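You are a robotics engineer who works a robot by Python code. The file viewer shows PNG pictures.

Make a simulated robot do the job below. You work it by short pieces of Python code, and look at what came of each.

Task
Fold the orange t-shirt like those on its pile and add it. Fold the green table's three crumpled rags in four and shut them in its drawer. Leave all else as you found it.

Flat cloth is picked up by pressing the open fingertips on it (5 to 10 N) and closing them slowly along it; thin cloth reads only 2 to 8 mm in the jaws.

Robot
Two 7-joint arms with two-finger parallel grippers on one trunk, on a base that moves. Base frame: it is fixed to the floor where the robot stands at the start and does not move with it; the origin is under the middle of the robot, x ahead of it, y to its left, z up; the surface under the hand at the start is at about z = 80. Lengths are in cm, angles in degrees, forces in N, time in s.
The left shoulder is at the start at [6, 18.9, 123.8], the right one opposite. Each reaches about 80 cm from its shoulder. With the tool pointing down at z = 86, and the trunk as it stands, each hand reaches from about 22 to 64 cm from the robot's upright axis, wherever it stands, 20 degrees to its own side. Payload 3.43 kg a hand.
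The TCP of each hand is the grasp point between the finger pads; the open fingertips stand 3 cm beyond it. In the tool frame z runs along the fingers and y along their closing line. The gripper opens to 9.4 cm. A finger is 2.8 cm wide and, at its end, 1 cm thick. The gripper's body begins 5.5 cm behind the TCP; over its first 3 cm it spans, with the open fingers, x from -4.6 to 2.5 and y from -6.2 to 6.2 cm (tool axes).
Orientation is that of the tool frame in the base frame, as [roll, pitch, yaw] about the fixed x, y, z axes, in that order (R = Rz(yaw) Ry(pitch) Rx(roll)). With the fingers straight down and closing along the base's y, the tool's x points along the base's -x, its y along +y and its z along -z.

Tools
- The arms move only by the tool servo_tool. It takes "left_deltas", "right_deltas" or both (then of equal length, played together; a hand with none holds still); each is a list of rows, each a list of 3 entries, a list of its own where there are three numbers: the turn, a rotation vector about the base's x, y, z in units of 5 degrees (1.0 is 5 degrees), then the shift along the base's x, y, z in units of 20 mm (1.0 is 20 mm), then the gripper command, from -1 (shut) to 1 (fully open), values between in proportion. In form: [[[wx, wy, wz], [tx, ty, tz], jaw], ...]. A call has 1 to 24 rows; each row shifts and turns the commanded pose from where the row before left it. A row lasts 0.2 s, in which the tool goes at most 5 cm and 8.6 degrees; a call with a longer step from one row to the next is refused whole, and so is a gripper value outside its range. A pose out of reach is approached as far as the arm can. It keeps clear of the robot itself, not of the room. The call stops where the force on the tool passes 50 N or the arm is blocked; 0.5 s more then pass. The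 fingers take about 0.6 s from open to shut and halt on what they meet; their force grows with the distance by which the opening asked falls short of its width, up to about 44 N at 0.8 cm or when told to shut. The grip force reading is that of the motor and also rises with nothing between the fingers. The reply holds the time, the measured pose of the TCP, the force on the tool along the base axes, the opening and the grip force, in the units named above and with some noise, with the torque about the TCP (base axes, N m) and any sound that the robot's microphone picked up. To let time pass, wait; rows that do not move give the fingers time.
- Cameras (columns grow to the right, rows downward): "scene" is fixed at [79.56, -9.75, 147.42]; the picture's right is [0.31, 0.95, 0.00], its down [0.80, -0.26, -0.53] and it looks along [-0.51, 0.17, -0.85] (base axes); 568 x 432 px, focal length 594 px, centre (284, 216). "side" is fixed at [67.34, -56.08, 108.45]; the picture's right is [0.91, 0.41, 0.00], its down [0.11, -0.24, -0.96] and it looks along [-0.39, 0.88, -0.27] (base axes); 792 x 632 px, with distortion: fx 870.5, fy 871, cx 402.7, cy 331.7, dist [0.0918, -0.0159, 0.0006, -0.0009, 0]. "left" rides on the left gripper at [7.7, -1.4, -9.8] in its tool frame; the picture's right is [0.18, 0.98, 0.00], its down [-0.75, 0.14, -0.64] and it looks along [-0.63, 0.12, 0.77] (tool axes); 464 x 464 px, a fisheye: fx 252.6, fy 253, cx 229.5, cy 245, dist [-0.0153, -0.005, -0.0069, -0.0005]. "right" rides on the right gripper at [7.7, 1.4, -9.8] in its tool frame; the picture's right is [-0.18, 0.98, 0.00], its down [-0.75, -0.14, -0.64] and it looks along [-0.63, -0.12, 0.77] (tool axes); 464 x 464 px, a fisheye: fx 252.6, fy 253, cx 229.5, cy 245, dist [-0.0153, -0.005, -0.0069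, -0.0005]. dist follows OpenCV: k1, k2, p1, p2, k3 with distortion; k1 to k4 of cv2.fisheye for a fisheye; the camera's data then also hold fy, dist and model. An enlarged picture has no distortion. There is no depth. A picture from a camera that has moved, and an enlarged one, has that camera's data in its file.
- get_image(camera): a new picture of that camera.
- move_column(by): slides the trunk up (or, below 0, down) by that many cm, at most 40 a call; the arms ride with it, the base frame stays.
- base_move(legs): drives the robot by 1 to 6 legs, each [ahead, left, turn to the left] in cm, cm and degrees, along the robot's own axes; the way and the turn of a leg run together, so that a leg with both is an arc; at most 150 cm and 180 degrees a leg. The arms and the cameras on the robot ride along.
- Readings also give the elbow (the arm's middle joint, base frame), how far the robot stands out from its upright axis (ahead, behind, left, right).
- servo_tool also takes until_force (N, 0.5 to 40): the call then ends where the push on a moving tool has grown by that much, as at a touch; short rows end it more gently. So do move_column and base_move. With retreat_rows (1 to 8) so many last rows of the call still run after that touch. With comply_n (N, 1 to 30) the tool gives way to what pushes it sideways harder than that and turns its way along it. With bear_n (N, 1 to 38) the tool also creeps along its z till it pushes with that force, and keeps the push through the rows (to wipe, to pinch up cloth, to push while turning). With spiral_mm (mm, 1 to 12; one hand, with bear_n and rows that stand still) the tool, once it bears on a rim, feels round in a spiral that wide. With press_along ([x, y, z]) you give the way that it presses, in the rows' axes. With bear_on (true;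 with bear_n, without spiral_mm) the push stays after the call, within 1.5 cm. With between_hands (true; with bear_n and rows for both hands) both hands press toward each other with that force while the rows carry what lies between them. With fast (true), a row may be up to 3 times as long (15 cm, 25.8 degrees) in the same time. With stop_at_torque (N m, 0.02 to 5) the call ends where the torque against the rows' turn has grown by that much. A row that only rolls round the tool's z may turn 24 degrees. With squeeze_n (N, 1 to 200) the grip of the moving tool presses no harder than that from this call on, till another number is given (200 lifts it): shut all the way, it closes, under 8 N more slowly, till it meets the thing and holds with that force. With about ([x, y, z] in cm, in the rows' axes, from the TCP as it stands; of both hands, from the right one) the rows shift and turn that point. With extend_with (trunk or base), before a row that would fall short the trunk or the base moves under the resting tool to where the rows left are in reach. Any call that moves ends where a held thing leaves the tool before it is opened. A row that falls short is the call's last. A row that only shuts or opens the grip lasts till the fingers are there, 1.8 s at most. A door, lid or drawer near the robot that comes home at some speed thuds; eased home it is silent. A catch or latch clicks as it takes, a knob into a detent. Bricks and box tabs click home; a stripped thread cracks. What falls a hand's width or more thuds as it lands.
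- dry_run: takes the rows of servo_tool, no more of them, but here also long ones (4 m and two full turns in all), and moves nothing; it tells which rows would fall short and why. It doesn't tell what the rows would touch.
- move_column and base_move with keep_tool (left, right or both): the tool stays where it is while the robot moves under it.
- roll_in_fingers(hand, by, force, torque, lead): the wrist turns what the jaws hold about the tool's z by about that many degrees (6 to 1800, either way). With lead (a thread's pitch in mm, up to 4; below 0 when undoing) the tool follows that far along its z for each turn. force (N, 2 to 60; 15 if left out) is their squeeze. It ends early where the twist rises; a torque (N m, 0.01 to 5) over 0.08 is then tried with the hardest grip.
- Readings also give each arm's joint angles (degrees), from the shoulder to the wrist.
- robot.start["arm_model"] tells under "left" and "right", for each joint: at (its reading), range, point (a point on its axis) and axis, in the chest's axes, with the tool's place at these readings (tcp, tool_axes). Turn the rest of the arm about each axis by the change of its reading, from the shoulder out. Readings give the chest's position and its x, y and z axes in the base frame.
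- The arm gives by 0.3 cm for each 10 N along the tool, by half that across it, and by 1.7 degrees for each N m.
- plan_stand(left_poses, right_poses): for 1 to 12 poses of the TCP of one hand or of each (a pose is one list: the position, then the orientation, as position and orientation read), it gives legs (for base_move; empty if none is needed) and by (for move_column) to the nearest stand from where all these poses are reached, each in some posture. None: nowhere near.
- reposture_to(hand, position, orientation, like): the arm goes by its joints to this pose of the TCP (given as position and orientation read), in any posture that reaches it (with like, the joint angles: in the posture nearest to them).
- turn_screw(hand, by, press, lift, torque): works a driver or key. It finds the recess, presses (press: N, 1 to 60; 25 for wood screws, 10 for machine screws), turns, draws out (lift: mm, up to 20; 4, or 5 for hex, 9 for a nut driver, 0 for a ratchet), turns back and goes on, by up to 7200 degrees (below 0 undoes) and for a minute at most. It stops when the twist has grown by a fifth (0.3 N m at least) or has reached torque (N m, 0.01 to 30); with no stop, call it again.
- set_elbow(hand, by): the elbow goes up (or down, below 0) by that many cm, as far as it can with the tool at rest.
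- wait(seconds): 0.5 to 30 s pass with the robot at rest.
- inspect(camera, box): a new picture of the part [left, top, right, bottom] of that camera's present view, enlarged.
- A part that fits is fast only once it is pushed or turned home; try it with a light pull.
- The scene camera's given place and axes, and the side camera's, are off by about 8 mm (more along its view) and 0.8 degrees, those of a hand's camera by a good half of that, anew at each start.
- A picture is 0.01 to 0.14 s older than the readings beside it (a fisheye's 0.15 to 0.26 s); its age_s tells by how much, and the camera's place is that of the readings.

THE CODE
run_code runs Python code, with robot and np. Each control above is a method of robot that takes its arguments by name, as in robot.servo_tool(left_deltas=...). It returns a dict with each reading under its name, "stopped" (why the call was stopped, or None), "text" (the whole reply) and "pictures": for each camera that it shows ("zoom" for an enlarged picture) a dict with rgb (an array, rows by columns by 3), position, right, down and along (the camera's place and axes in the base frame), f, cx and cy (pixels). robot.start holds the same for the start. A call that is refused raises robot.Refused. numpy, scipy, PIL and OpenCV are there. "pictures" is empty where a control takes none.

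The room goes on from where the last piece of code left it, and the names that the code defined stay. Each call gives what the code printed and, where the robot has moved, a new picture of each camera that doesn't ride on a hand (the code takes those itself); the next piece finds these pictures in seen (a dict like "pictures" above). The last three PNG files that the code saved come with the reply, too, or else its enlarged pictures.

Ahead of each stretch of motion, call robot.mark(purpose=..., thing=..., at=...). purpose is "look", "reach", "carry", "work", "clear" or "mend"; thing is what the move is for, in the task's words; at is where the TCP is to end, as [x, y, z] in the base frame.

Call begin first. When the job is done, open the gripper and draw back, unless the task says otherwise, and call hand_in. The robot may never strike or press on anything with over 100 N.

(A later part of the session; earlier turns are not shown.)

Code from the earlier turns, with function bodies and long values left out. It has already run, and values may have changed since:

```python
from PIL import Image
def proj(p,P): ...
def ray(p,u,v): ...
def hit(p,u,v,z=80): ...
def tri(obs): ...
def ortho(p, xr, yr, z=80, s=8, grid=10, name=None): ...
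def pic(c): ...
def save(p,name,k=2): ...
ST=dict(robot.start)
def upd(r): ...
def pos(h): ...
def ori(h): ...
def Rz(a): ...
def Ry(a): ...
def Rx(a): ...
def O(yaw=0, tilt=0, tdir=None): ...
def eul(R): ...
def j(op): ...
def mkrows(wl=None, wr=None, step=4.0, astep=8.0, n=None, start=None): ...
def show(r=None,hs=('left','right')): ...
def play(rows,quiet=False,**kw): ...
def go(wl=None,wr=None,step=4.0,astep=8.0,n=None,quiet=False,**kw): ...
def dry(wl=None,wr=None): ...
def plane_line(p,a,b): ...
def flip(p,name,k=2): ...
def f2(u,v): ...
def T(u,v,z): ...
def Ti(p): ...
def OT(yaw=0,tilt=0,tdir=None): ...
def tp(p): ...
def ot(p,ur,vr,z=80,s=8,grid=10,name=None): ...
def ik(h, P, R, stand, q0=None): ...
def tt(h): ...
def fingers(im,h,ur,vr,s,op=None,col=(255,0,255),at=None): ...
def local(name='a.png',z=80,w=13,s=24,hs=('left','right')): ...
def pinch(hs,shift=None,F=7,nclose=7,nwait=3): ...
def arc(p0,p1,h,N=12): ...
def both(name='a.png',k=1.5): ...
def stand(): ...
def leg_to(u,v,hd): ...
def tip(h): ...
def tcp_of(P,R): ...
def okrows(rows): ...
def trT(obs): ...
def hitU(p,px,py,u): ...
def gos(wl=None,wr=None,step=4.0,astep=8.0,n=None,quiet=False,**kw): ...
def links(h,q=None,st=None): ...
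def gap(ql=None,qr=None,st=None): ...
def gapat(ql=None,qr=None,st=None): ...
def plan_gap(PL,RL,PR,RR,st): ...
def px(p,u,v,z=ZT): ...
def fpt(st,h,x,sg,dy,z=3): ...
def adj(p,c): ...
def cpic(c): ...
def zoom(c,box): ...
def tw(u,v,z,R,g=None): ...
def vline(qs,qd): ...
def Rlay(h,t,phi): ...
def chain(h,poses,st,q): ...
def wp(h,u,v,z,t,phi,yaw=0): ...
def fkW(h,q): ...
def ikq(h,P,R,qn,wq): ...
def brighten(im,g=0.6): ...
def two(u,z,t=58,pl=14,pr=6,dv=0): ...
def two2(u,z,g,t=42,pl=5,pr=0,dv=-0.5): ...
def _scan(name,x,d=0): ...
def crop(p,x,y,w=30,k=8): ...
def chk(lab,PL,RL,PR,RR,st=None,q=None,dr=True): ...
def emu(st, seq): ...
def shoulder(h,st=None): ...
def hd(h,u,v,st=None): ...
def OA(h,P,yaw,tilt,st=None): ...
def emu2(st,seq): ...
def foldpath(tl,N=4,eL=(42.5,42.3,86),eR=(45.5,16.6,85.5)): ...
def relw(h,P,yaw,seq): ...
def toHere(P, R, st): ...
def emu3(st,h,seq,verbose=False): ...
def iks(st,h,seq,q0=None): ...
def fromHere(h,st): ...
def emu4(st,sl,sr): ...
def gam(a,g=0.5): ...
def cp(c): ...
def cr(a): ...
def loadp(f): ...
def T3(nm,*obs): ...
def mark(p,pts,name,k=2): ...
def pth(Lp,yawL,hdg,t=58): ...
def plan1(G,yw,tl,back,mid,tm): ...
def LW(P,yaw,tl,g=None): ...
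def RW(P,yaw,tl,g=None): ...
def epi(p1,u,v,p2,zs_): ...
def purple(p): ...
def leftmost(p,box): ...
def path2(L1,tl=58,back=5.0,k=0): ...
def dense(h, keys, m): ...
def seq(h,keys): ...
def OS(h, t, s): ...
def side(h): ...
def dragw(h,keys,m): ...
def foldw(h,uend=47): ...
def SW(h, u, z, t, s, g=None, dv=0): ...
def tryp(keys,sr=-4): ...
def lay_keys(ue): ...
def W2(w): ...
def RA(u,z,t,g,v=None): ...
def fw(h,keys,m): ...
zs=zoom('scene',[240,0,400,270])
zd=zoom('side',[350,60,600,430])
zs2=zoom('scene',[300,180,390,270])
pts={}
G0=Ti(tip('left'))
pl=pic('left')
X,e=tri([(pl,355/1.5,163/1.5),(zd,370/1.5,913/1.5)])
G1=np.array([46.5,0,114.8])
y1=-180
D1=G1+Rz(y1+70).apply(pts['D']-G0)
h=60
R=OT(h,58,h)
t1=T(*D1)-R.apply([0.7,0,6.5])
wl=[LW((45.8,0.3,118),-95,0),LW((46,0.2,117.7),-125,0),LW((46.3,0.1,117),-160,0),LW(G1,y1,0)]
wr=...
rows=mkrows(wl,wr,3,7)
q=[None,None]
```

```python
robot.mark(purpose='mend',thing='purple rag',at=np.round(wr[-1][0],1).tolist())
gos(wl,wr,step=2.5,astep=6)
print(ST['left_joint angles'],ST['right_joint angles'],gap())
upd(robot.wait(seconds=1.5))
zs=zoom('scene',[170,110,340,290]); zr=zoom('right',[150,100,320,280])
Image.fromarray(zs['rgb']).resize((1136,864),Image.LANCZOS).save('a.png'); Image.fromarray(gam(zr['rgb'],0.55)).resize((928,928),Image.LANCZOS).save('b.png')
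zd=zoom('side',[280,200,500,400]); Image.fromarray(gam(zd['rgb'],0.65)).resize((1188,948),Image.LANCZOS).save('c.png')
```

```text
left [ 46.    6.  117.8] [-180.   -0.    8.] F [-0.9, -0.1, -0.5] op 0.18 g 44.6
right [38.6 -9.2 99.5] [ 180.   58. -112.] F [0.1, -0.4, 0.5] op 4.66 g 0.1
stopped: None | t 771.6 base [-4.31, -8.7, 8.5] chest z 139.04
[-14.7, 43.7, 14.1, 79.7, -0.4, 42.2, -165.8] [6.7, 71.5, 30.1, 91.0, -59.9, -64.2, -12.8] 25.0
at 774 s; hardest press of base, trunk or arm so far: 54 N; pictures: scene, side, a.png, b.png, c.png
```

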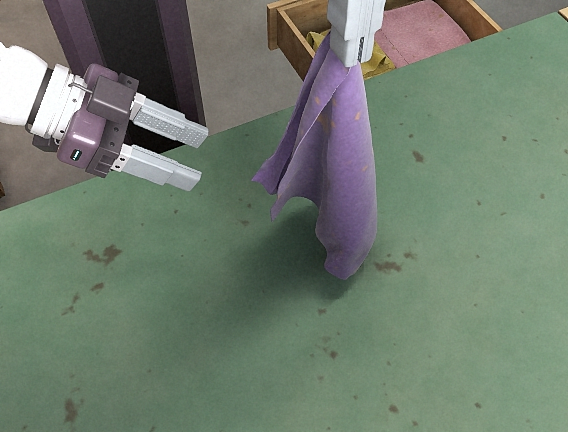

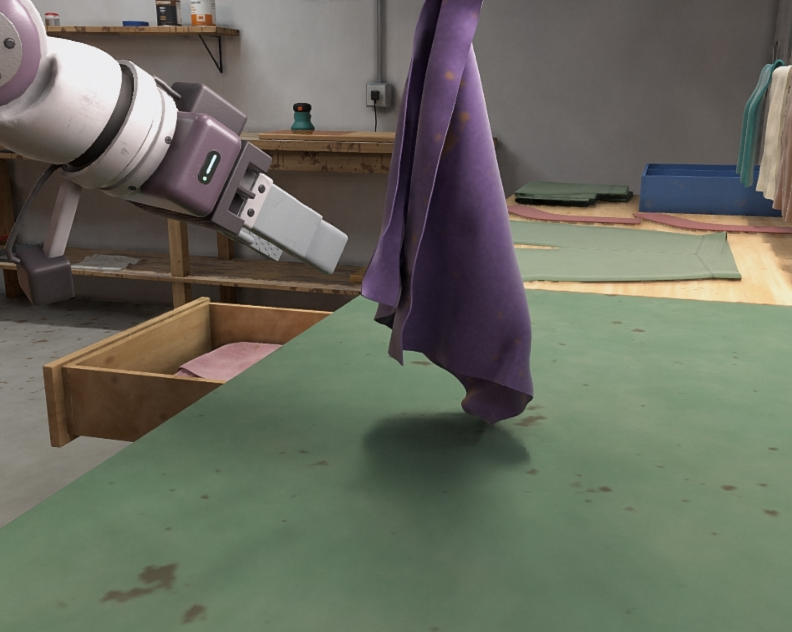

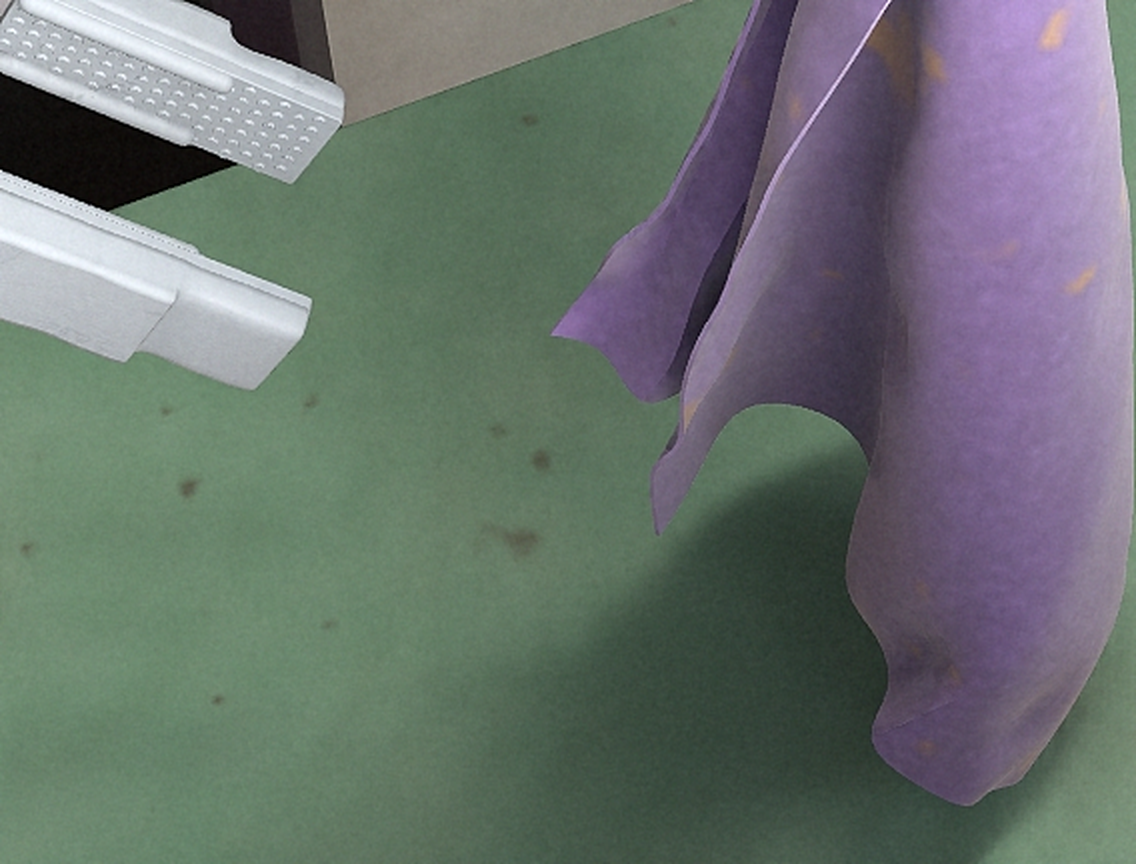

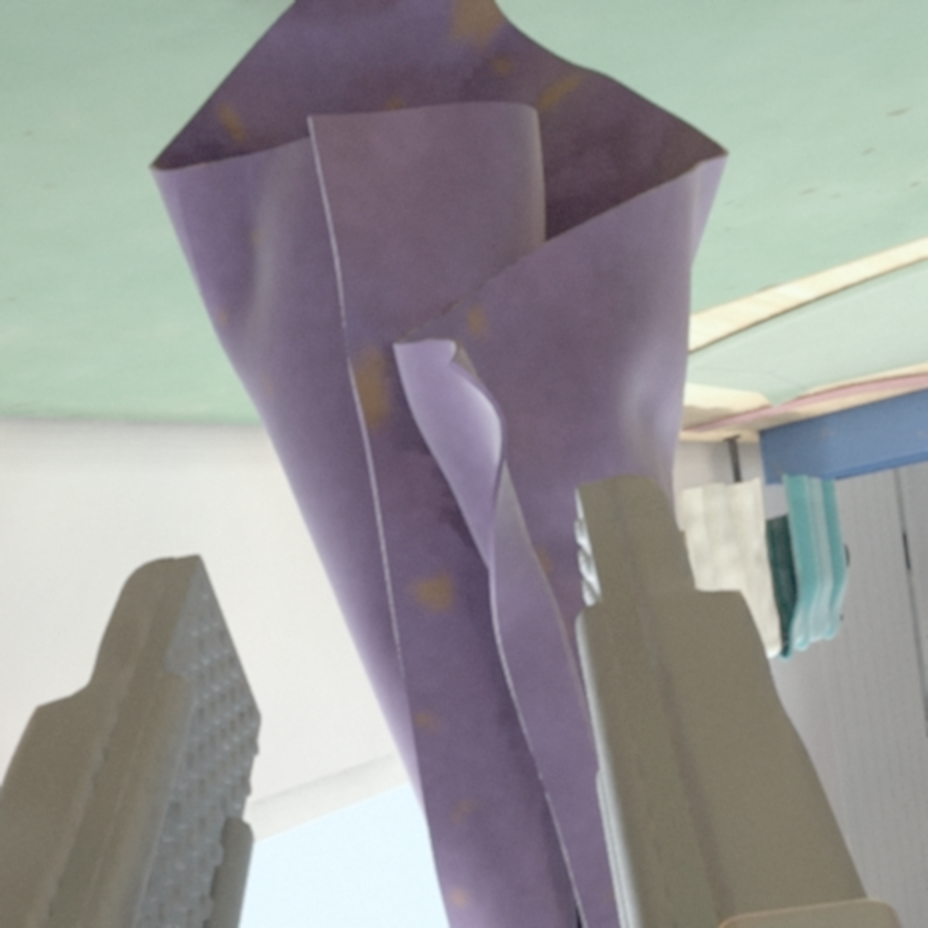

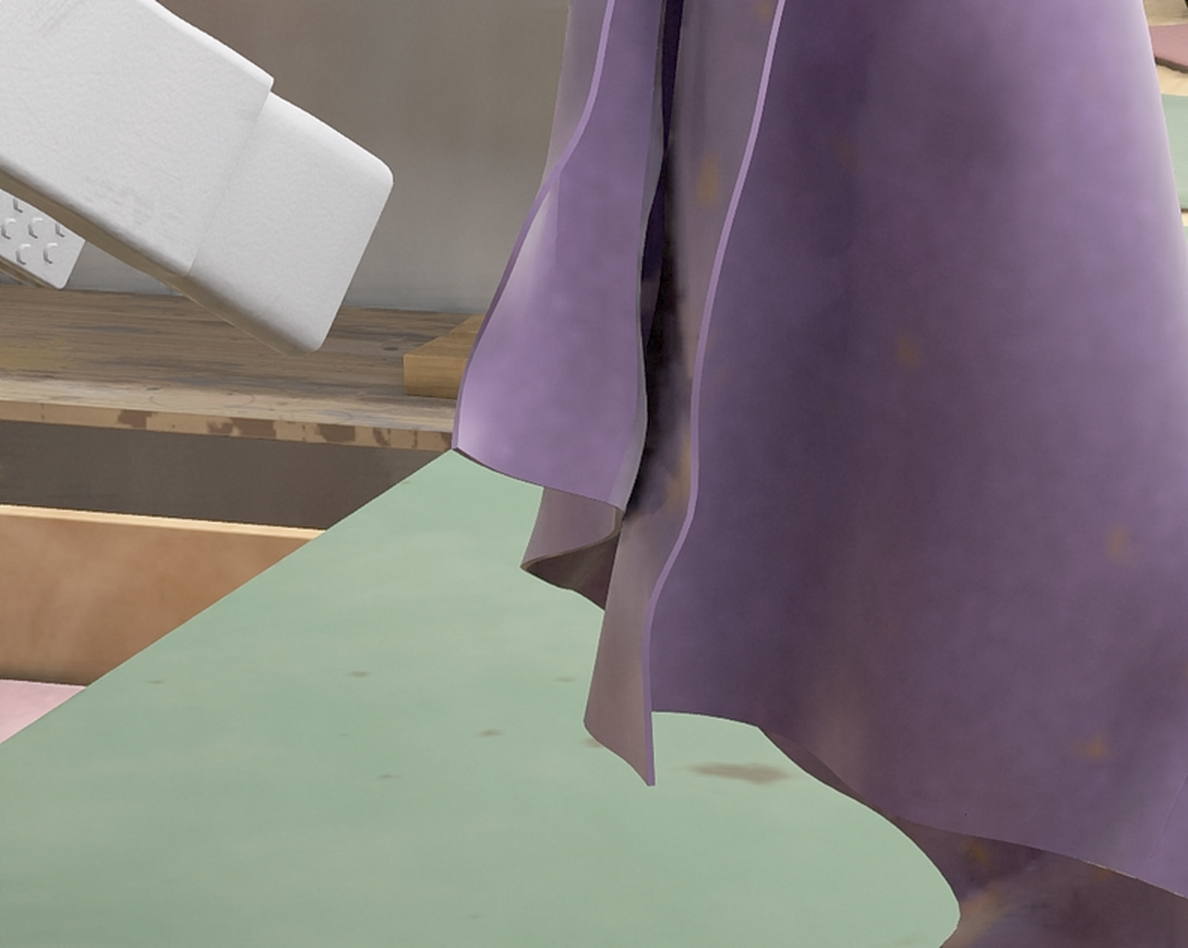

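```python
R=ori('right'); pts={}
for nm,a,b in(('D',(552,334),(454,448)),('DA1',(652,402),(620,508)),('DC1',(620,243),(540,200)),('B',(659,535),(653,785)),('Bup',(700,335),(698,380)),('Bup2',(775,175),(738,190))):
    X,e=tri([(zs,a[0]/2,a[1]/2),(zd,b[0]/1.5,b[1]/1.5)]); pts[nm]=X; print(nm,Ti(X).round(1),np.round(e,2),R.inv().apply(X-tip('right')).round(1))
```

```text
D [39.8 -6.7 93.7] [0.01 0.01] [0.9 1.3 6.7]
DA1 [41.9 -5.1 92.5] [0.06 0.06] [0.6 0.3 9.4]
DC1 [40.7 -5.2 97.3] [0.02 0.02] [-3.2  1.3  6.3]
B [42.7 -5.5 88.1] [0.04 0.04] [ 4.3 -0.6 11.8]
Bup [42.5 -3.8 94.6] [0.46 0.46] [-1.9  0.4  9.5]
Bup2 [41.9 -1.3 97.5] [1.07 1.07] [-5.4  2.2  9.6]
at 774 s; hardest press of base, trunk or arm so far: 54 N; pictures: none, as the robot has not moved
```

```python
R=ori('right'); p=pos('right')
wr=[(p+R.apply([0,1.0,4.0]),R,j(4.0)),(p+R.apply([0,1.0,8.75]),R,j(3.6))]
robot.mark(purpose='mend',thing='purple rag',at=np.round(wr[-1][0],1).tolist())
gos(None,wr,step=1.7,n=[3,3])
zs=zoom('scene',[200,130,320,250]); zr=zoom('right',[150,130,320,310])
Image.fromarray(np.hstack([zs['rgb'],gam(zr['rgb'][:432],0.55)])).resize((1548,648),Image.LANCZOS).save('b.png')
```

```text
right [40.4 -1.8 94.9] [-180.   58. -112.] F [-0.2, -0.2, 0.8] op 3.59 g 0.1
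stopped: None | t 776.0 base [-4.31, -8.7, 8.5] chest z 139.04
at 776 s; hardest press of base, trunk or arm so far: 54 N; pictures: scene, side, b.png
```

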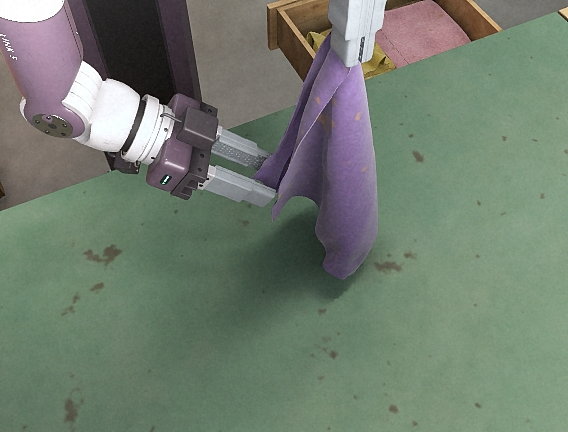

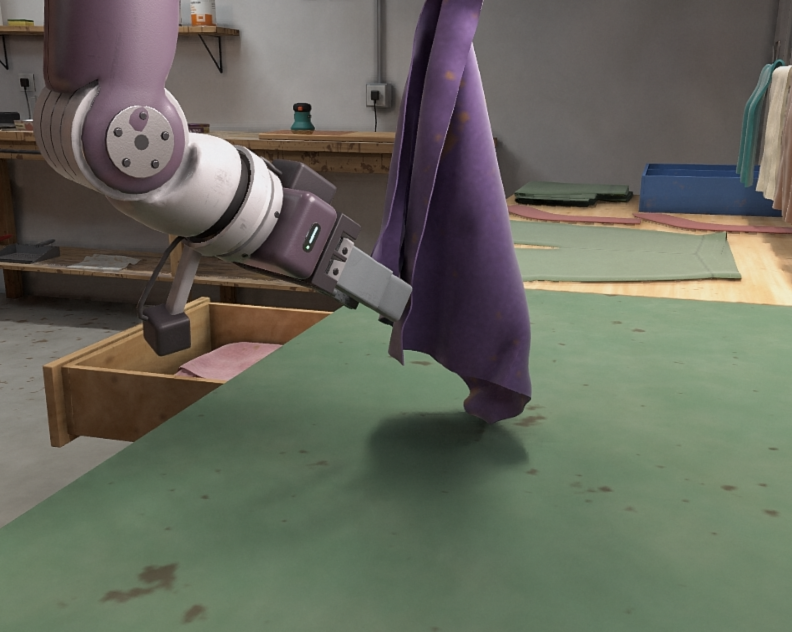

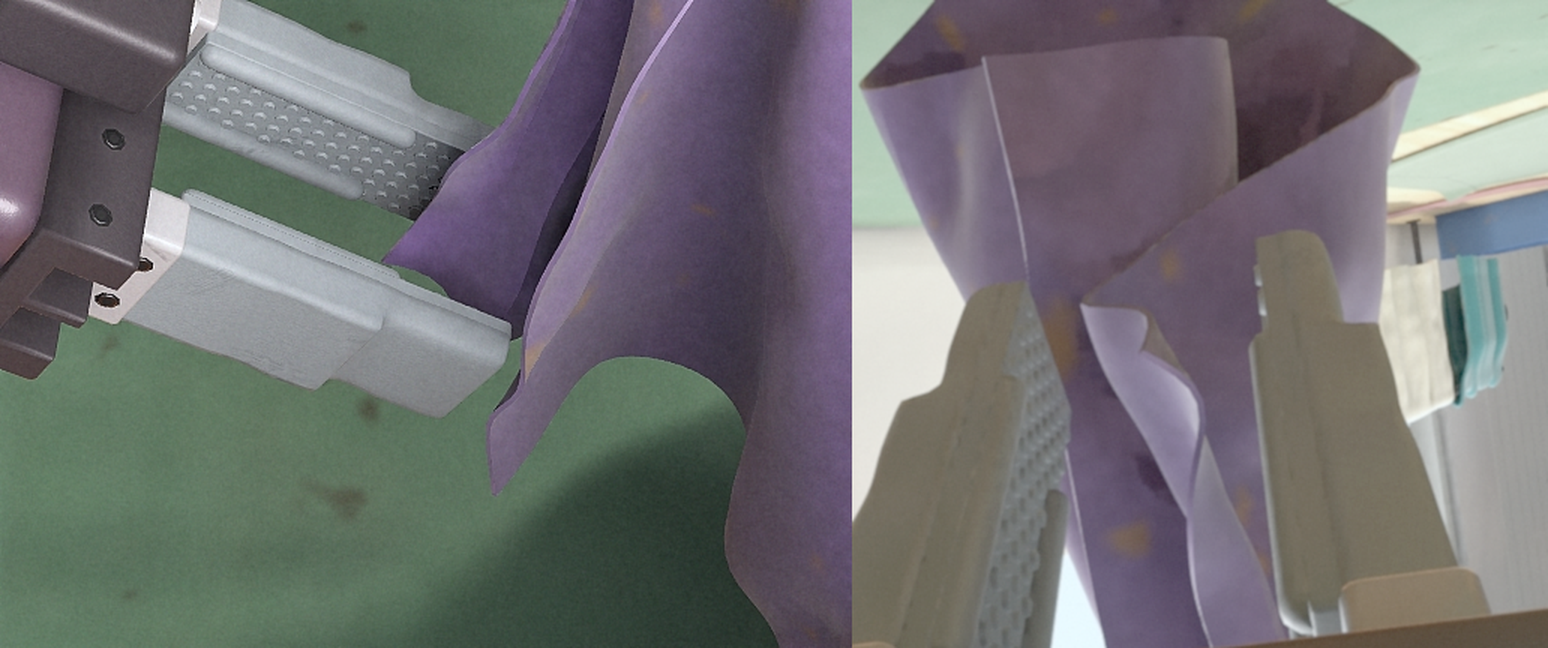

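```python
gos(None,[(None,None,-1.),(None,None,-1.)],n=[4,2])
L=Ti(tip('left')); Rr=Ti(tip('right')); print(L,Rr)
wr=[tw(41,-9,96,OT(61,51,48)),tw(41,-11,99,OT(62,43,35)),tw(41,-13,102,OT(66,35,24))]+dense('right',[(41,-13,102,66,35),(41,-15.5,106,72,22),(40.5,-19,111.5,84,6),(40,-21,115,90,0)],[3,4,2])
wl=dense('left',[(*L,-180,0),(44,2,115,-155,0),(42.5,3.5,115,-132,0),(41,5.2,115,-104,0),(40,6,115,-90,0)],[3,3,4,2])
robot.mark(purpose='mend',thing='purple rag',at=np.round(wr[-1][0],1).tolist())
gos(wl,wr,step=3.5,astep=8.4)
print(ST['left_joint angles'],ST['right_joint angles'],gap())
both('c.png')
```

```text
right [40.4 -1.8 95. ] [ 180.   58. -112.] F [-0.1, -0.1, 0.7] op 0.18 g 43.9
stopped: None | t 778.6 base [-4.31, -8.7, 8.5] chest z 139.04
[4.64501559e+01 2.90673115e-02 1.14830037e+02] [41.09915611 -4.87780627 93.36028095]
left [ 38.8  11.2 118. ] [180.   0.  97.] F [-0.8, -0.5, -0.4] op 0.18 g 43.4
right [ 42.4 -15.6 118. ] [-180.    0.  -83.] F [-0.2, 0.3, -0.3] op 0.18 g 43.7
stopped: None | t 782.5 base [-4.31, -8.7, 8.5] chest z 139.04
[-8.3, 30.1, 21.7, 96.8, 0.4, 31.1, -83.4] [-7.1, 34.8, 11.4, 104.9, 0.3, 28.2, -82.1] 27.1
at 783 s; hardest press of base, trunk or arm so far: 54 N; pictures: scene, side, c.png
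```

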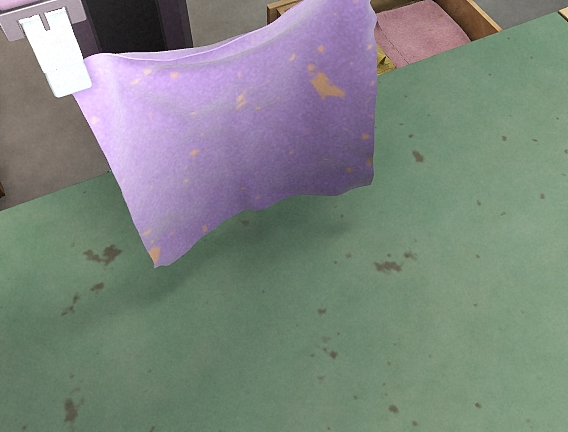

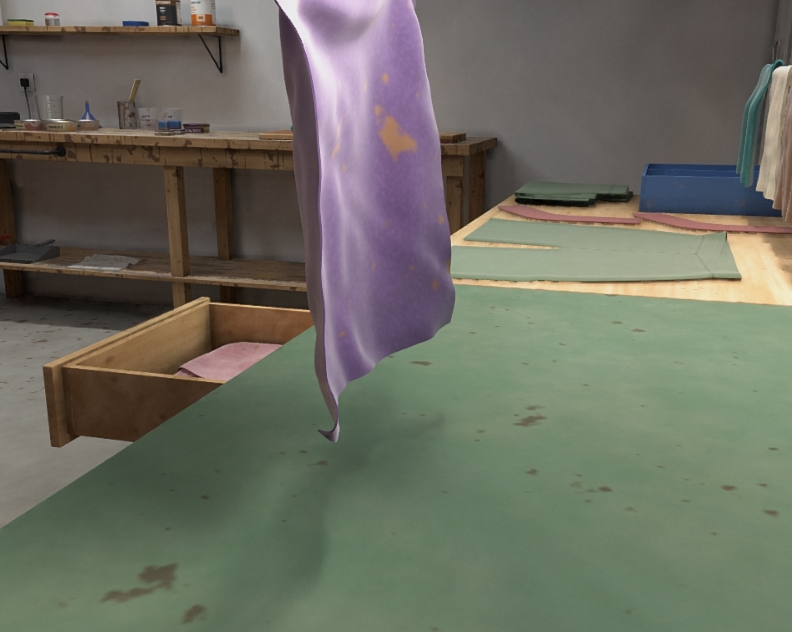

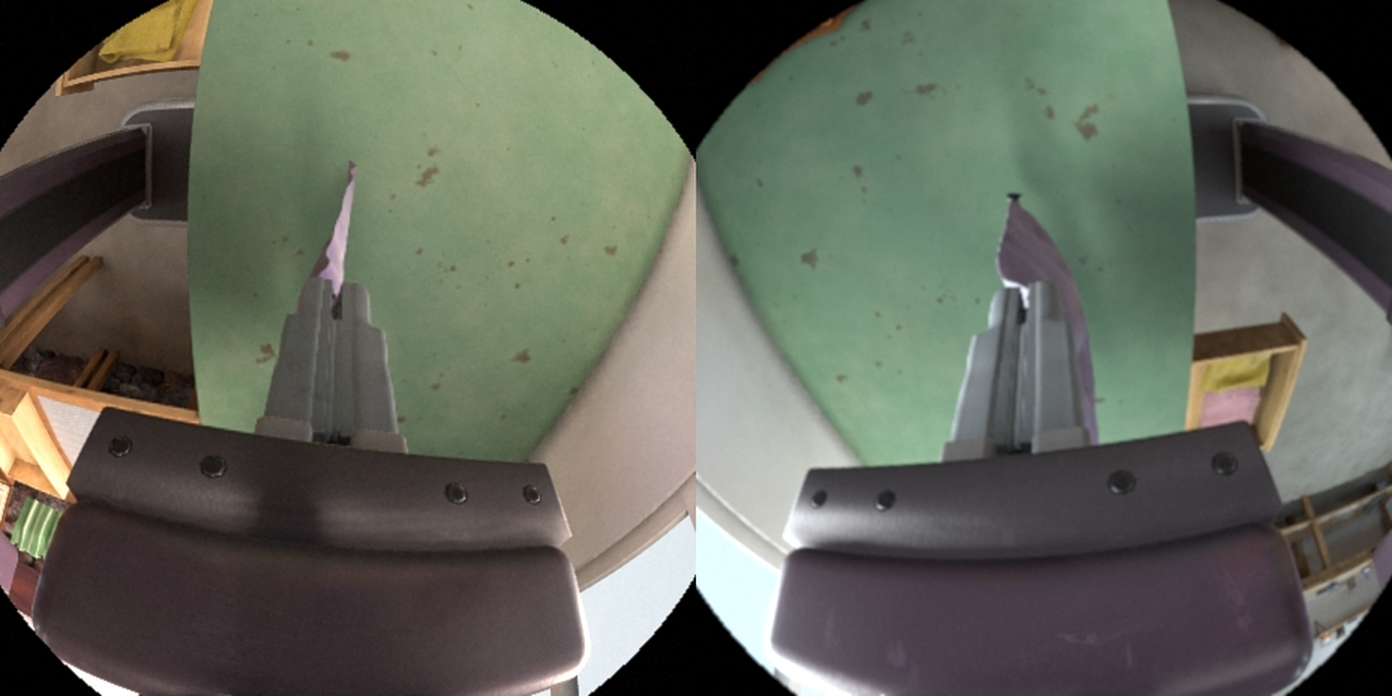

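```python
ps=cp('scene'); pd=cp('side')
for nm,a,b in(('A',(158,267),(337,441)),('B',(372,184),(452,323))):
    X,e=tri([(ps,*a),(pd,*b)]); print(nm,Ti(X).round(1),np.round(e,2))
vl,vr=6.5,-21.4
wl=[LW((31.5,vl,118),-90,0)]; wr=[RW((31.5,vr,118),90,0)]
robot.mark(purpose='work',thing='purple rag',at=np.round(tcp_of(T(31.5,vr,110),OT(90)),1).tolist())
gos(wl,wr,step=1.8)
r=upd(robot.move_column(by=-8)); show(r)
print(ST['left_joint angles'],ST['right_joint angles'],gap())
both('c.png')
```

```text
A [ 42.7 -19.9  87.9] [0.24 0.24]
B [43.2  7.7 88.1] [0.08 0.08]
left [ 30.3  10.6 121.1] [-180.   -0.   98.] F [-0.7, 0.0, -0.5] op 0.18 g 44.2
right [ 34.  -17.1 121. ] [-180.    0.  -82.] F [-0.2, 0.1, 0.0] op 0.18 g 44.0
stopped: None | t 786.5 base [-4.31, -8.7, 8.5] chest z 139.05
left [ 30.3  10.6 113.1] [180.  -0.  98.] F [-0.9, -0.2, -0.4] op 0.18 g 44.1
right [ 34.  -17.1 113. ] [-180.    0.  -82.] F [-0.1, 0.3, -0.2] op 0.18 g 43.6
stopped: None | t 788.1 base [-4.31, -8.7, 8.5] chest z 131.1
[-9.7, 13.4, 26.3, 114.6, -0.8, 25.7, -80.1] [-8.8, 19.5, 15.1, 122.7, 0.0, 22.6, -80.5] 27.8
at 788 s; hardest press of base, trunk or arm so far: 54 N; pictures: scene, side, c.png
```

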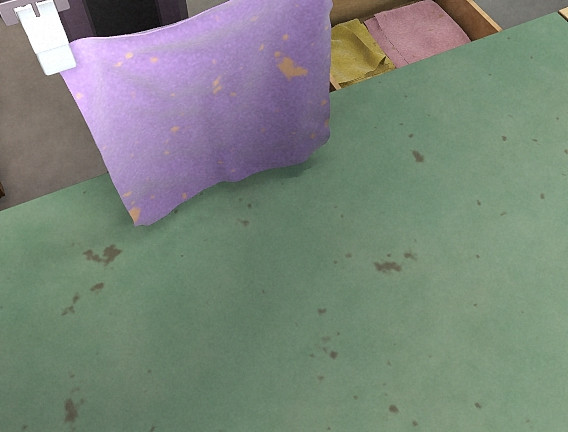

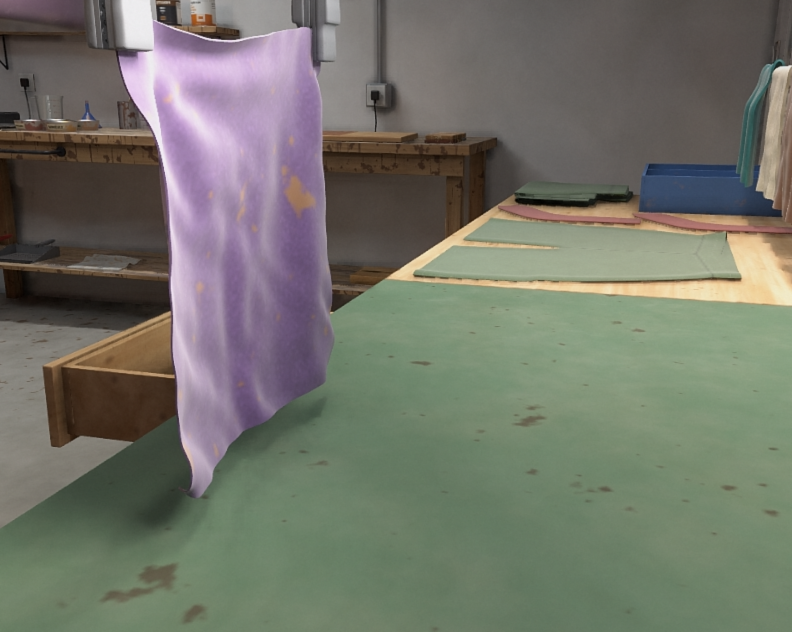

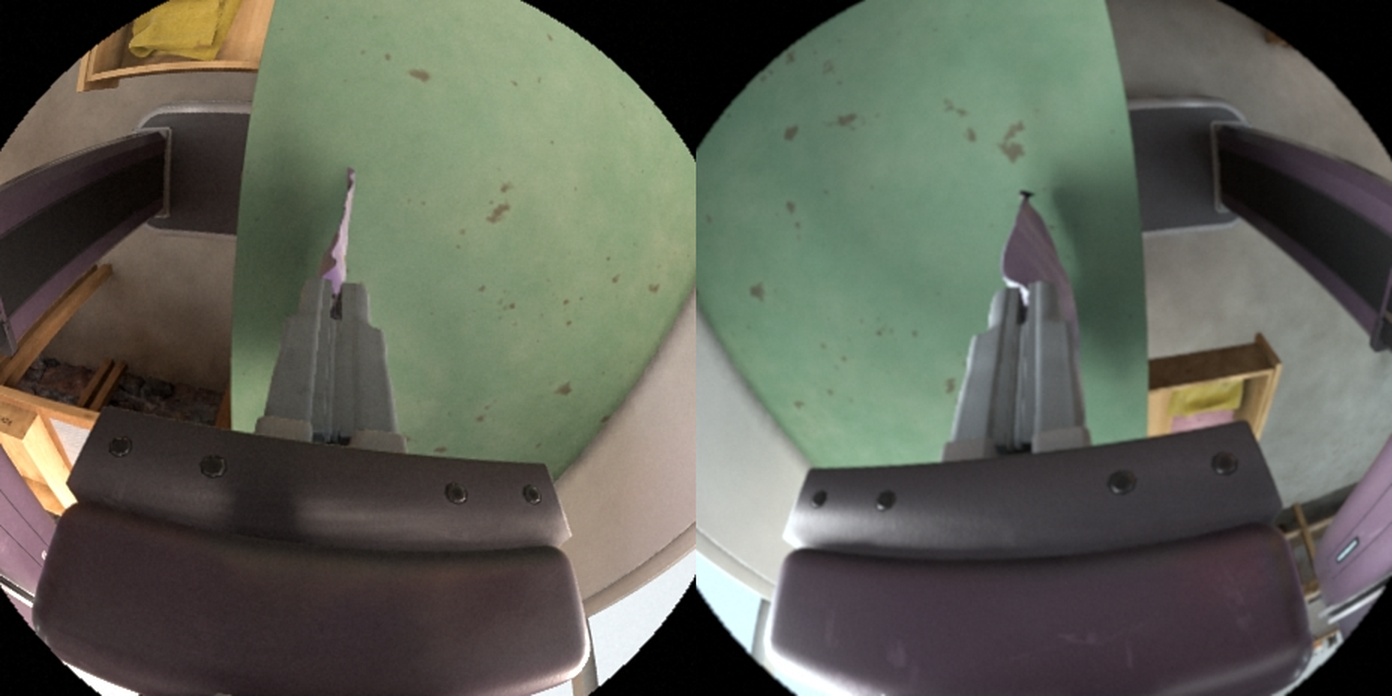

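```python
vl,vr=6.7,-21.55
dk=[(35,106.8),(42,101.5),(49,96),(54,90)]
wl=[LW((u,vl,z),-90,0) for u,z in dk]; wr=[RW((u,vr,z),90,0) for u,z in dk]
robot.mark(purpose='work',thing='purple rag',at=np.round(wr[-1][0],1).tolist())
gos(wl,wr,step=2.5)
print(ST['left_joint angles'],ST['right_joint angles'],gap())
p=cp('scene'); ot(p,(22,62),(-30,16),z=80.4,s=20,grid=5,name='a.png'); local('b.png',z=80.4,w=26,s=13)
```

```text
left [52.8 13.7 92.9] [180.   0.  98.] F [-0.9, -0.4, -0.2] op 0.18 g 43.6
right [ 56.4 -14.3  93. ] [180.   0. -82.] F [-0.3, 0.2, 0.1] op 0.18 g 43.8
stopped: None | t 791.9 base [-4.31, -8.7, 8.5] chest z 131.1
[-5.6, 82.6, 7.2, 43.9, 0.4, 46.0, -85.3] [-4.4, 84.0, 1.1, 50.7, 0.4, 44.3, -85.1] 28.2
at 792 s; hardest press of base, trunk or arm so far: 54 N; pictures: scene, side, a.png, b.png
```

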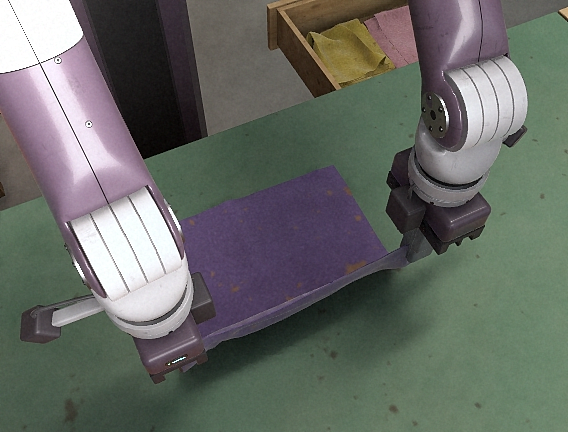

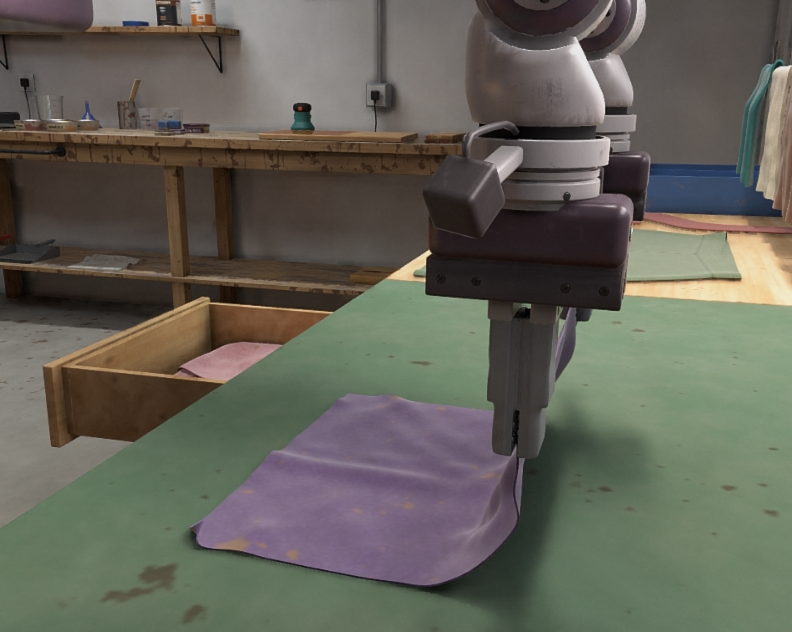

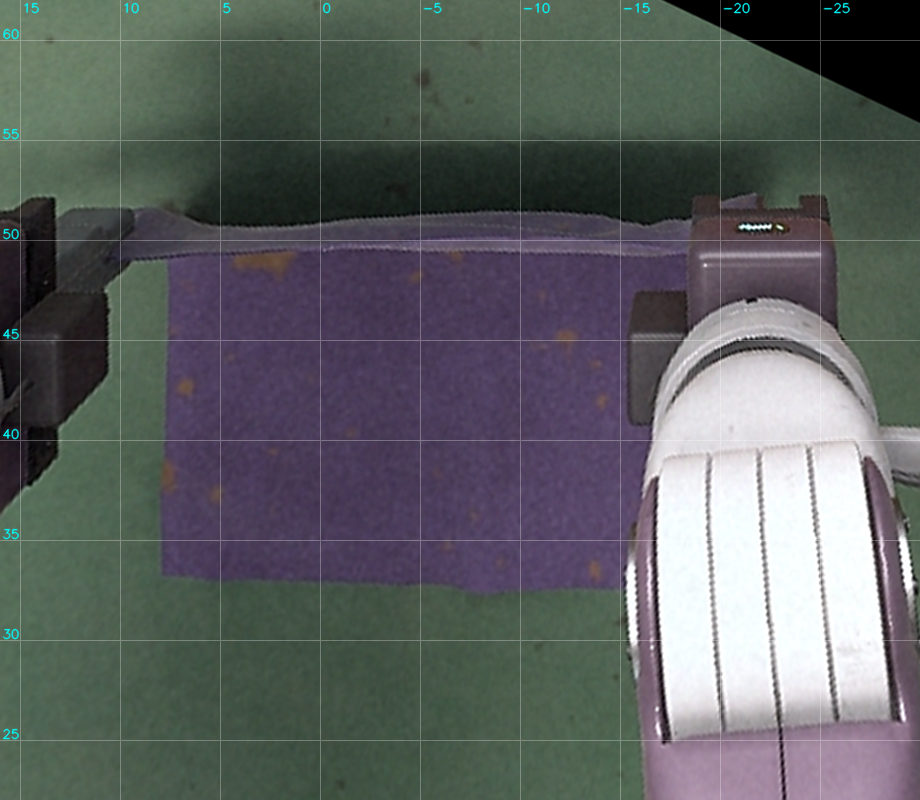

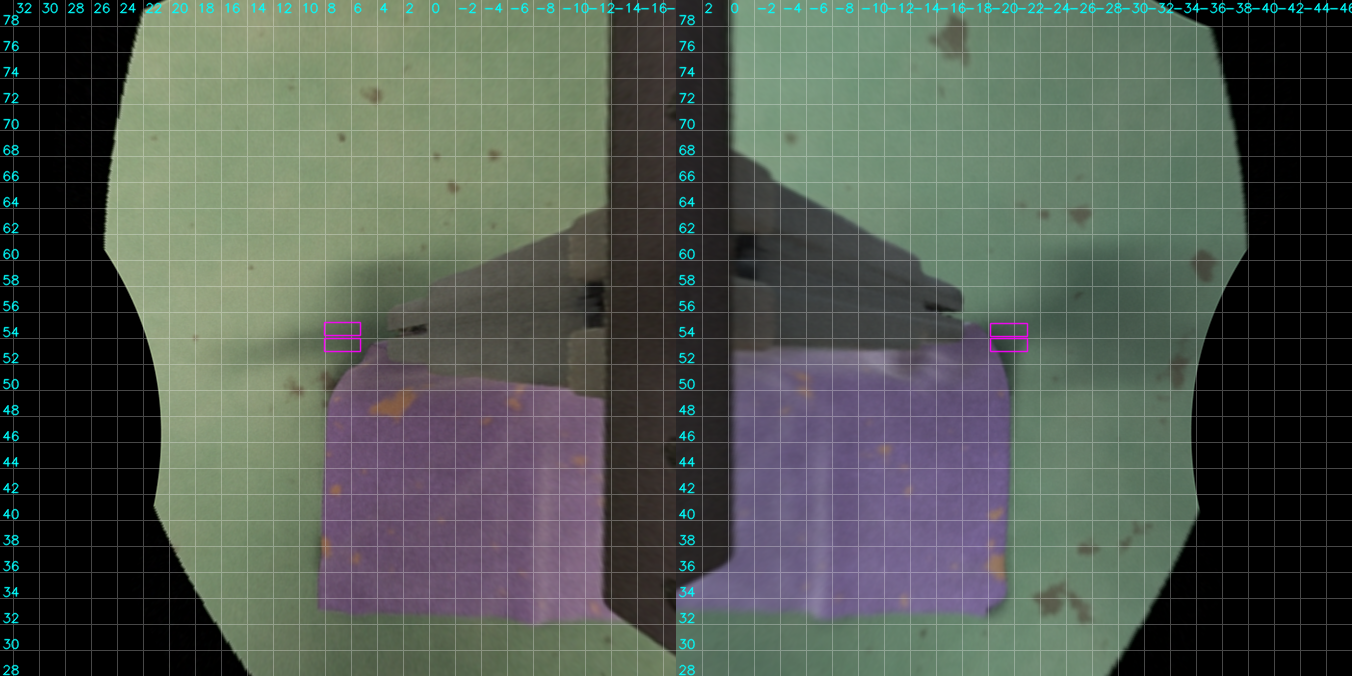

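```python
def fw2(h,keys,m):
    yw=-90 if h=='left' else 90
    return dense(h,[(u+(0.25 if h=='left' else -0.25)*k,(vl+0.2*k) if h=='left' else (vr+0.4*k),z,yw,t) for u,z,t,k in keys],m)
fkeys=[(54,90,0,0),(48.5,91.7,12,0.3),(43,90.3,26,0.7),(39.8,87.8,35,1)]
fl=fw2('left',fkeys,[2,3,2])+[tw(37.2,7.0,84.6,OS('left',40,5))]
fr=fw2('right',fkeys,[2,3,2])+[tw(36.7,-21.1,84.7,OS('right',40,1))]
robot.mark(purpose='work',thing='purple rag',at=np.round(fr[-1][0],1).tolist())
gos(fl,fr,step=2.2,astep=6)
print(ST['left_joint angles'],ST['right_joint angles'],gap())
p=cp('scene'); ot(p,(22,62),(-30,16),z=80.4,s=20,grid=5,name='a.png'); both('c.png')
```

```text
left [34.1 11.3 86.9] [140.  -4. 100.] F [-1.1, -0.1, -0.4] op 0.18 g 43.5
right [ 37.2 -16.4  87. ] [-140.   -1.  -83.] F [0.3, 0.0, 0.5] op 0.18 g 43.7
stopped: None | t 796.0 base [-4.31, -8.7, 8.5] chest z 130.76
[-17.0, 53.3, 64.6, 74.7, 19.3, -52.0, -89.6] [-14.7, 67.7, 38.6, 97.1, 12.3, -62.4, -83.9] 22.8
at 796 s; hardest press of base, trunk or arm so far: 54 N; pictures: scene, side, a.png, c.png
```

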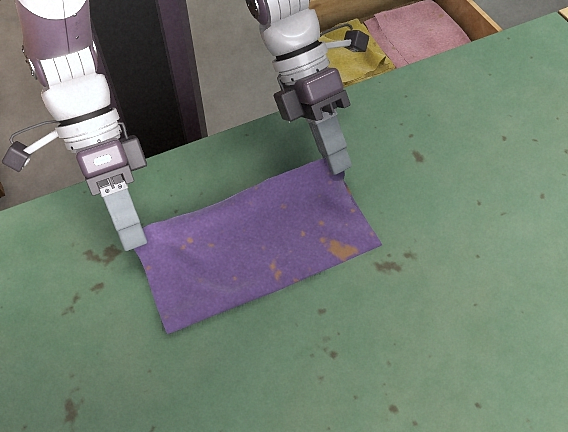

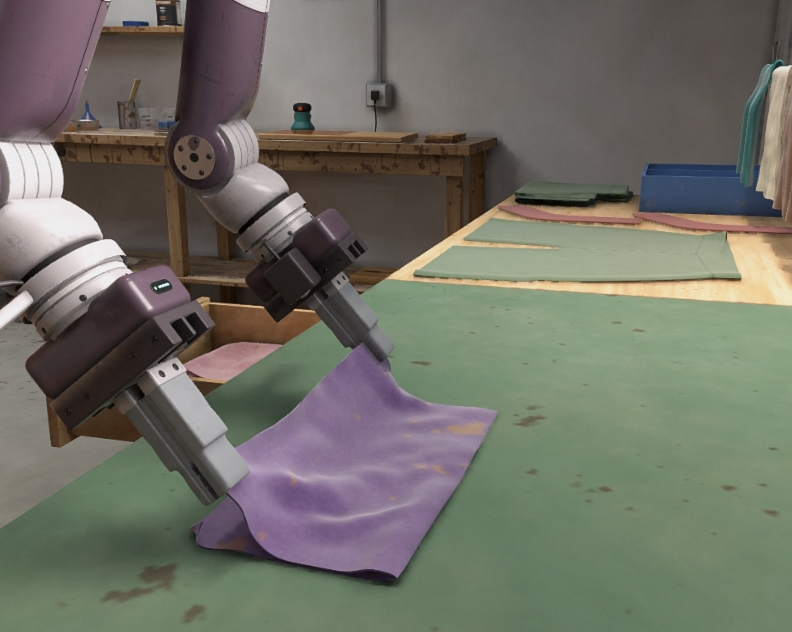

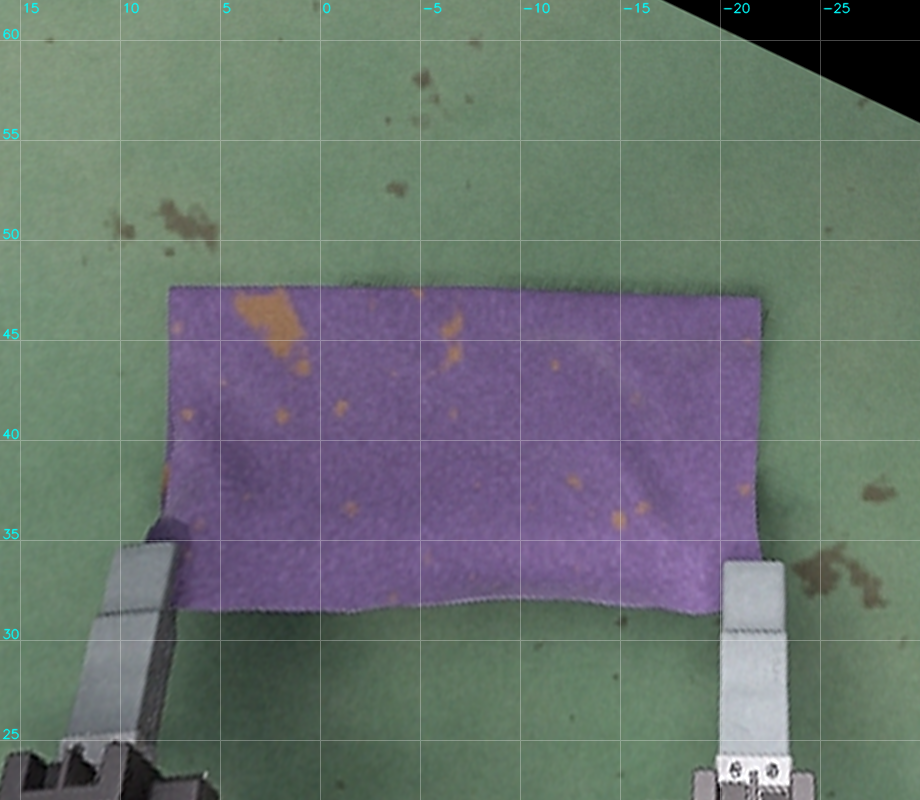

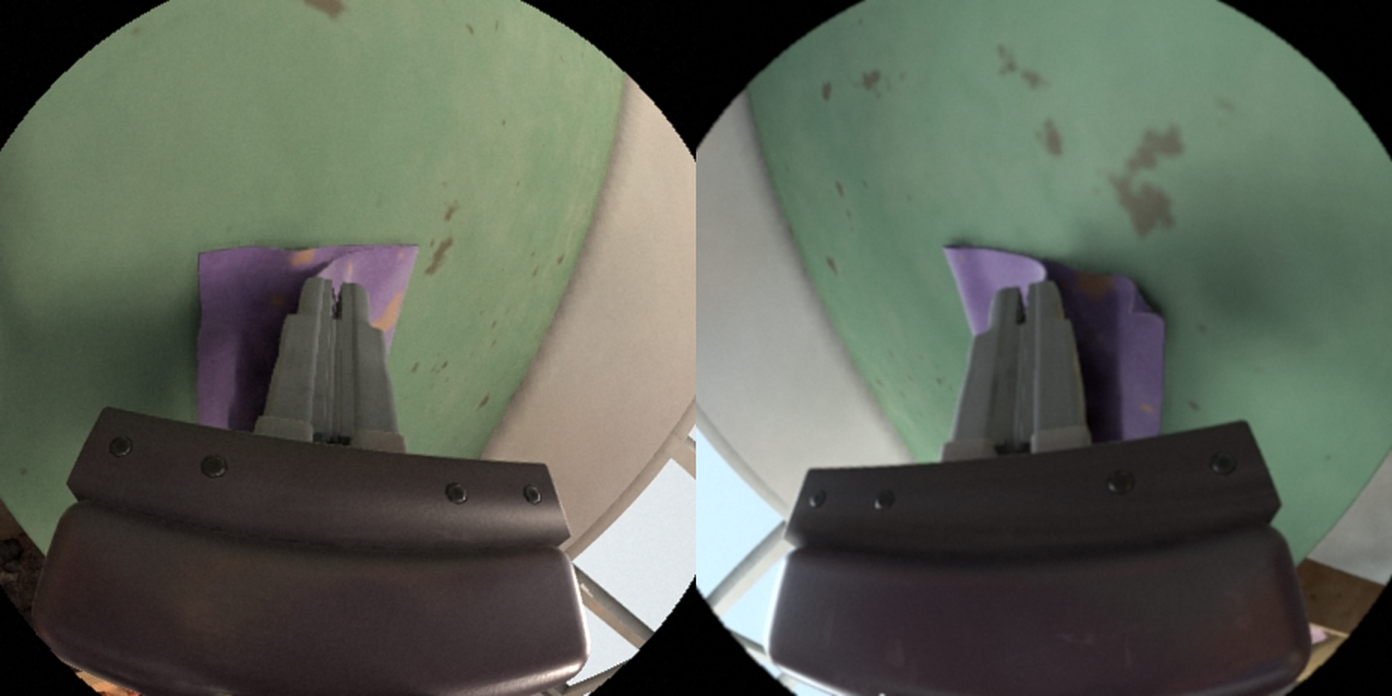

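```python
RLf=OS('left',43,6); RRf=OS('right',43,1)
Pl=np.array([35.2,7.05,82.3]); Pr=np.array([34.7,-21.1,82.5])
gos([tw(*Pl,RLf)],[tw(*Pr,RRf)],step=1.2)
al=Ti(RLf.apply([0,0,1])); ar=Ti(RRf.apply([0,0,1]))
wl=[tw(*(Pl+[0,0,0.15]),RLf,j(1.8)),tw(*(Pl+[-3.0,0,1.3]),RLf,j(1.8)),tw(*(Pl+[-3.6,0.5,6]),OS('left',33,2),j(2.4))]
wr=[tw(*(Pr+[0,0,0.15]),RRf,j(1.8)),tw(*(Pr+[-3.0,0,1.3]),RRf,j(1.8)),tw(*(Pr+[-3.6,0,6]),OA('right',(31,-21),90,28),j(2.4))]
robot.mark(purpose='clear',thing='purple rag',at=np.round(wr[-1][0],1).tolist())
gos(wl,wr,step=1.8,n=[3,2,2])
p=cp('scene'); ot(p,(22,62),(-30,16),z=80.6,s=20,grid=5,name='a.png'); both('c.png')
zd=zoom('side',[170,370,520,600]); Image.fromarray(gam(zd['rgb'],0.7)).resize((1188,948),Image.LANCZOS).save('b.png')
```

```text
left [31.9 11.  84.5] [137.  -4. 102.] F [-1.0, -0.3, -0.3] op 0.18 g 44.5
right [ 35.1 -16.6  84.6] [-137.   -1.  -83.] F [0.2, 0.1, 0.9] op 0.18 g 43.6
stopped: None | t 797.0 base [-4.31, -8.7, 8.5] chest z 130.76
left [28.7 11.2 90.8] [146.  -2.  99.] F [-1.3, 0.0, -0.7] op 2.41 g 0.0
right [ 32.2 -17.3  91.1] [-152.    5.  -81.] F [0.1, 0.0, 0.2] op 2.41 g 0.1
stopped: None | t 799.0 base [-4.31, -8.7, 8.5] chest z 130.75
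at 799 s; hardest press of base, trunk or arm so far: 54 N; pictures: scene, side, a.png, c.png, b.png
```

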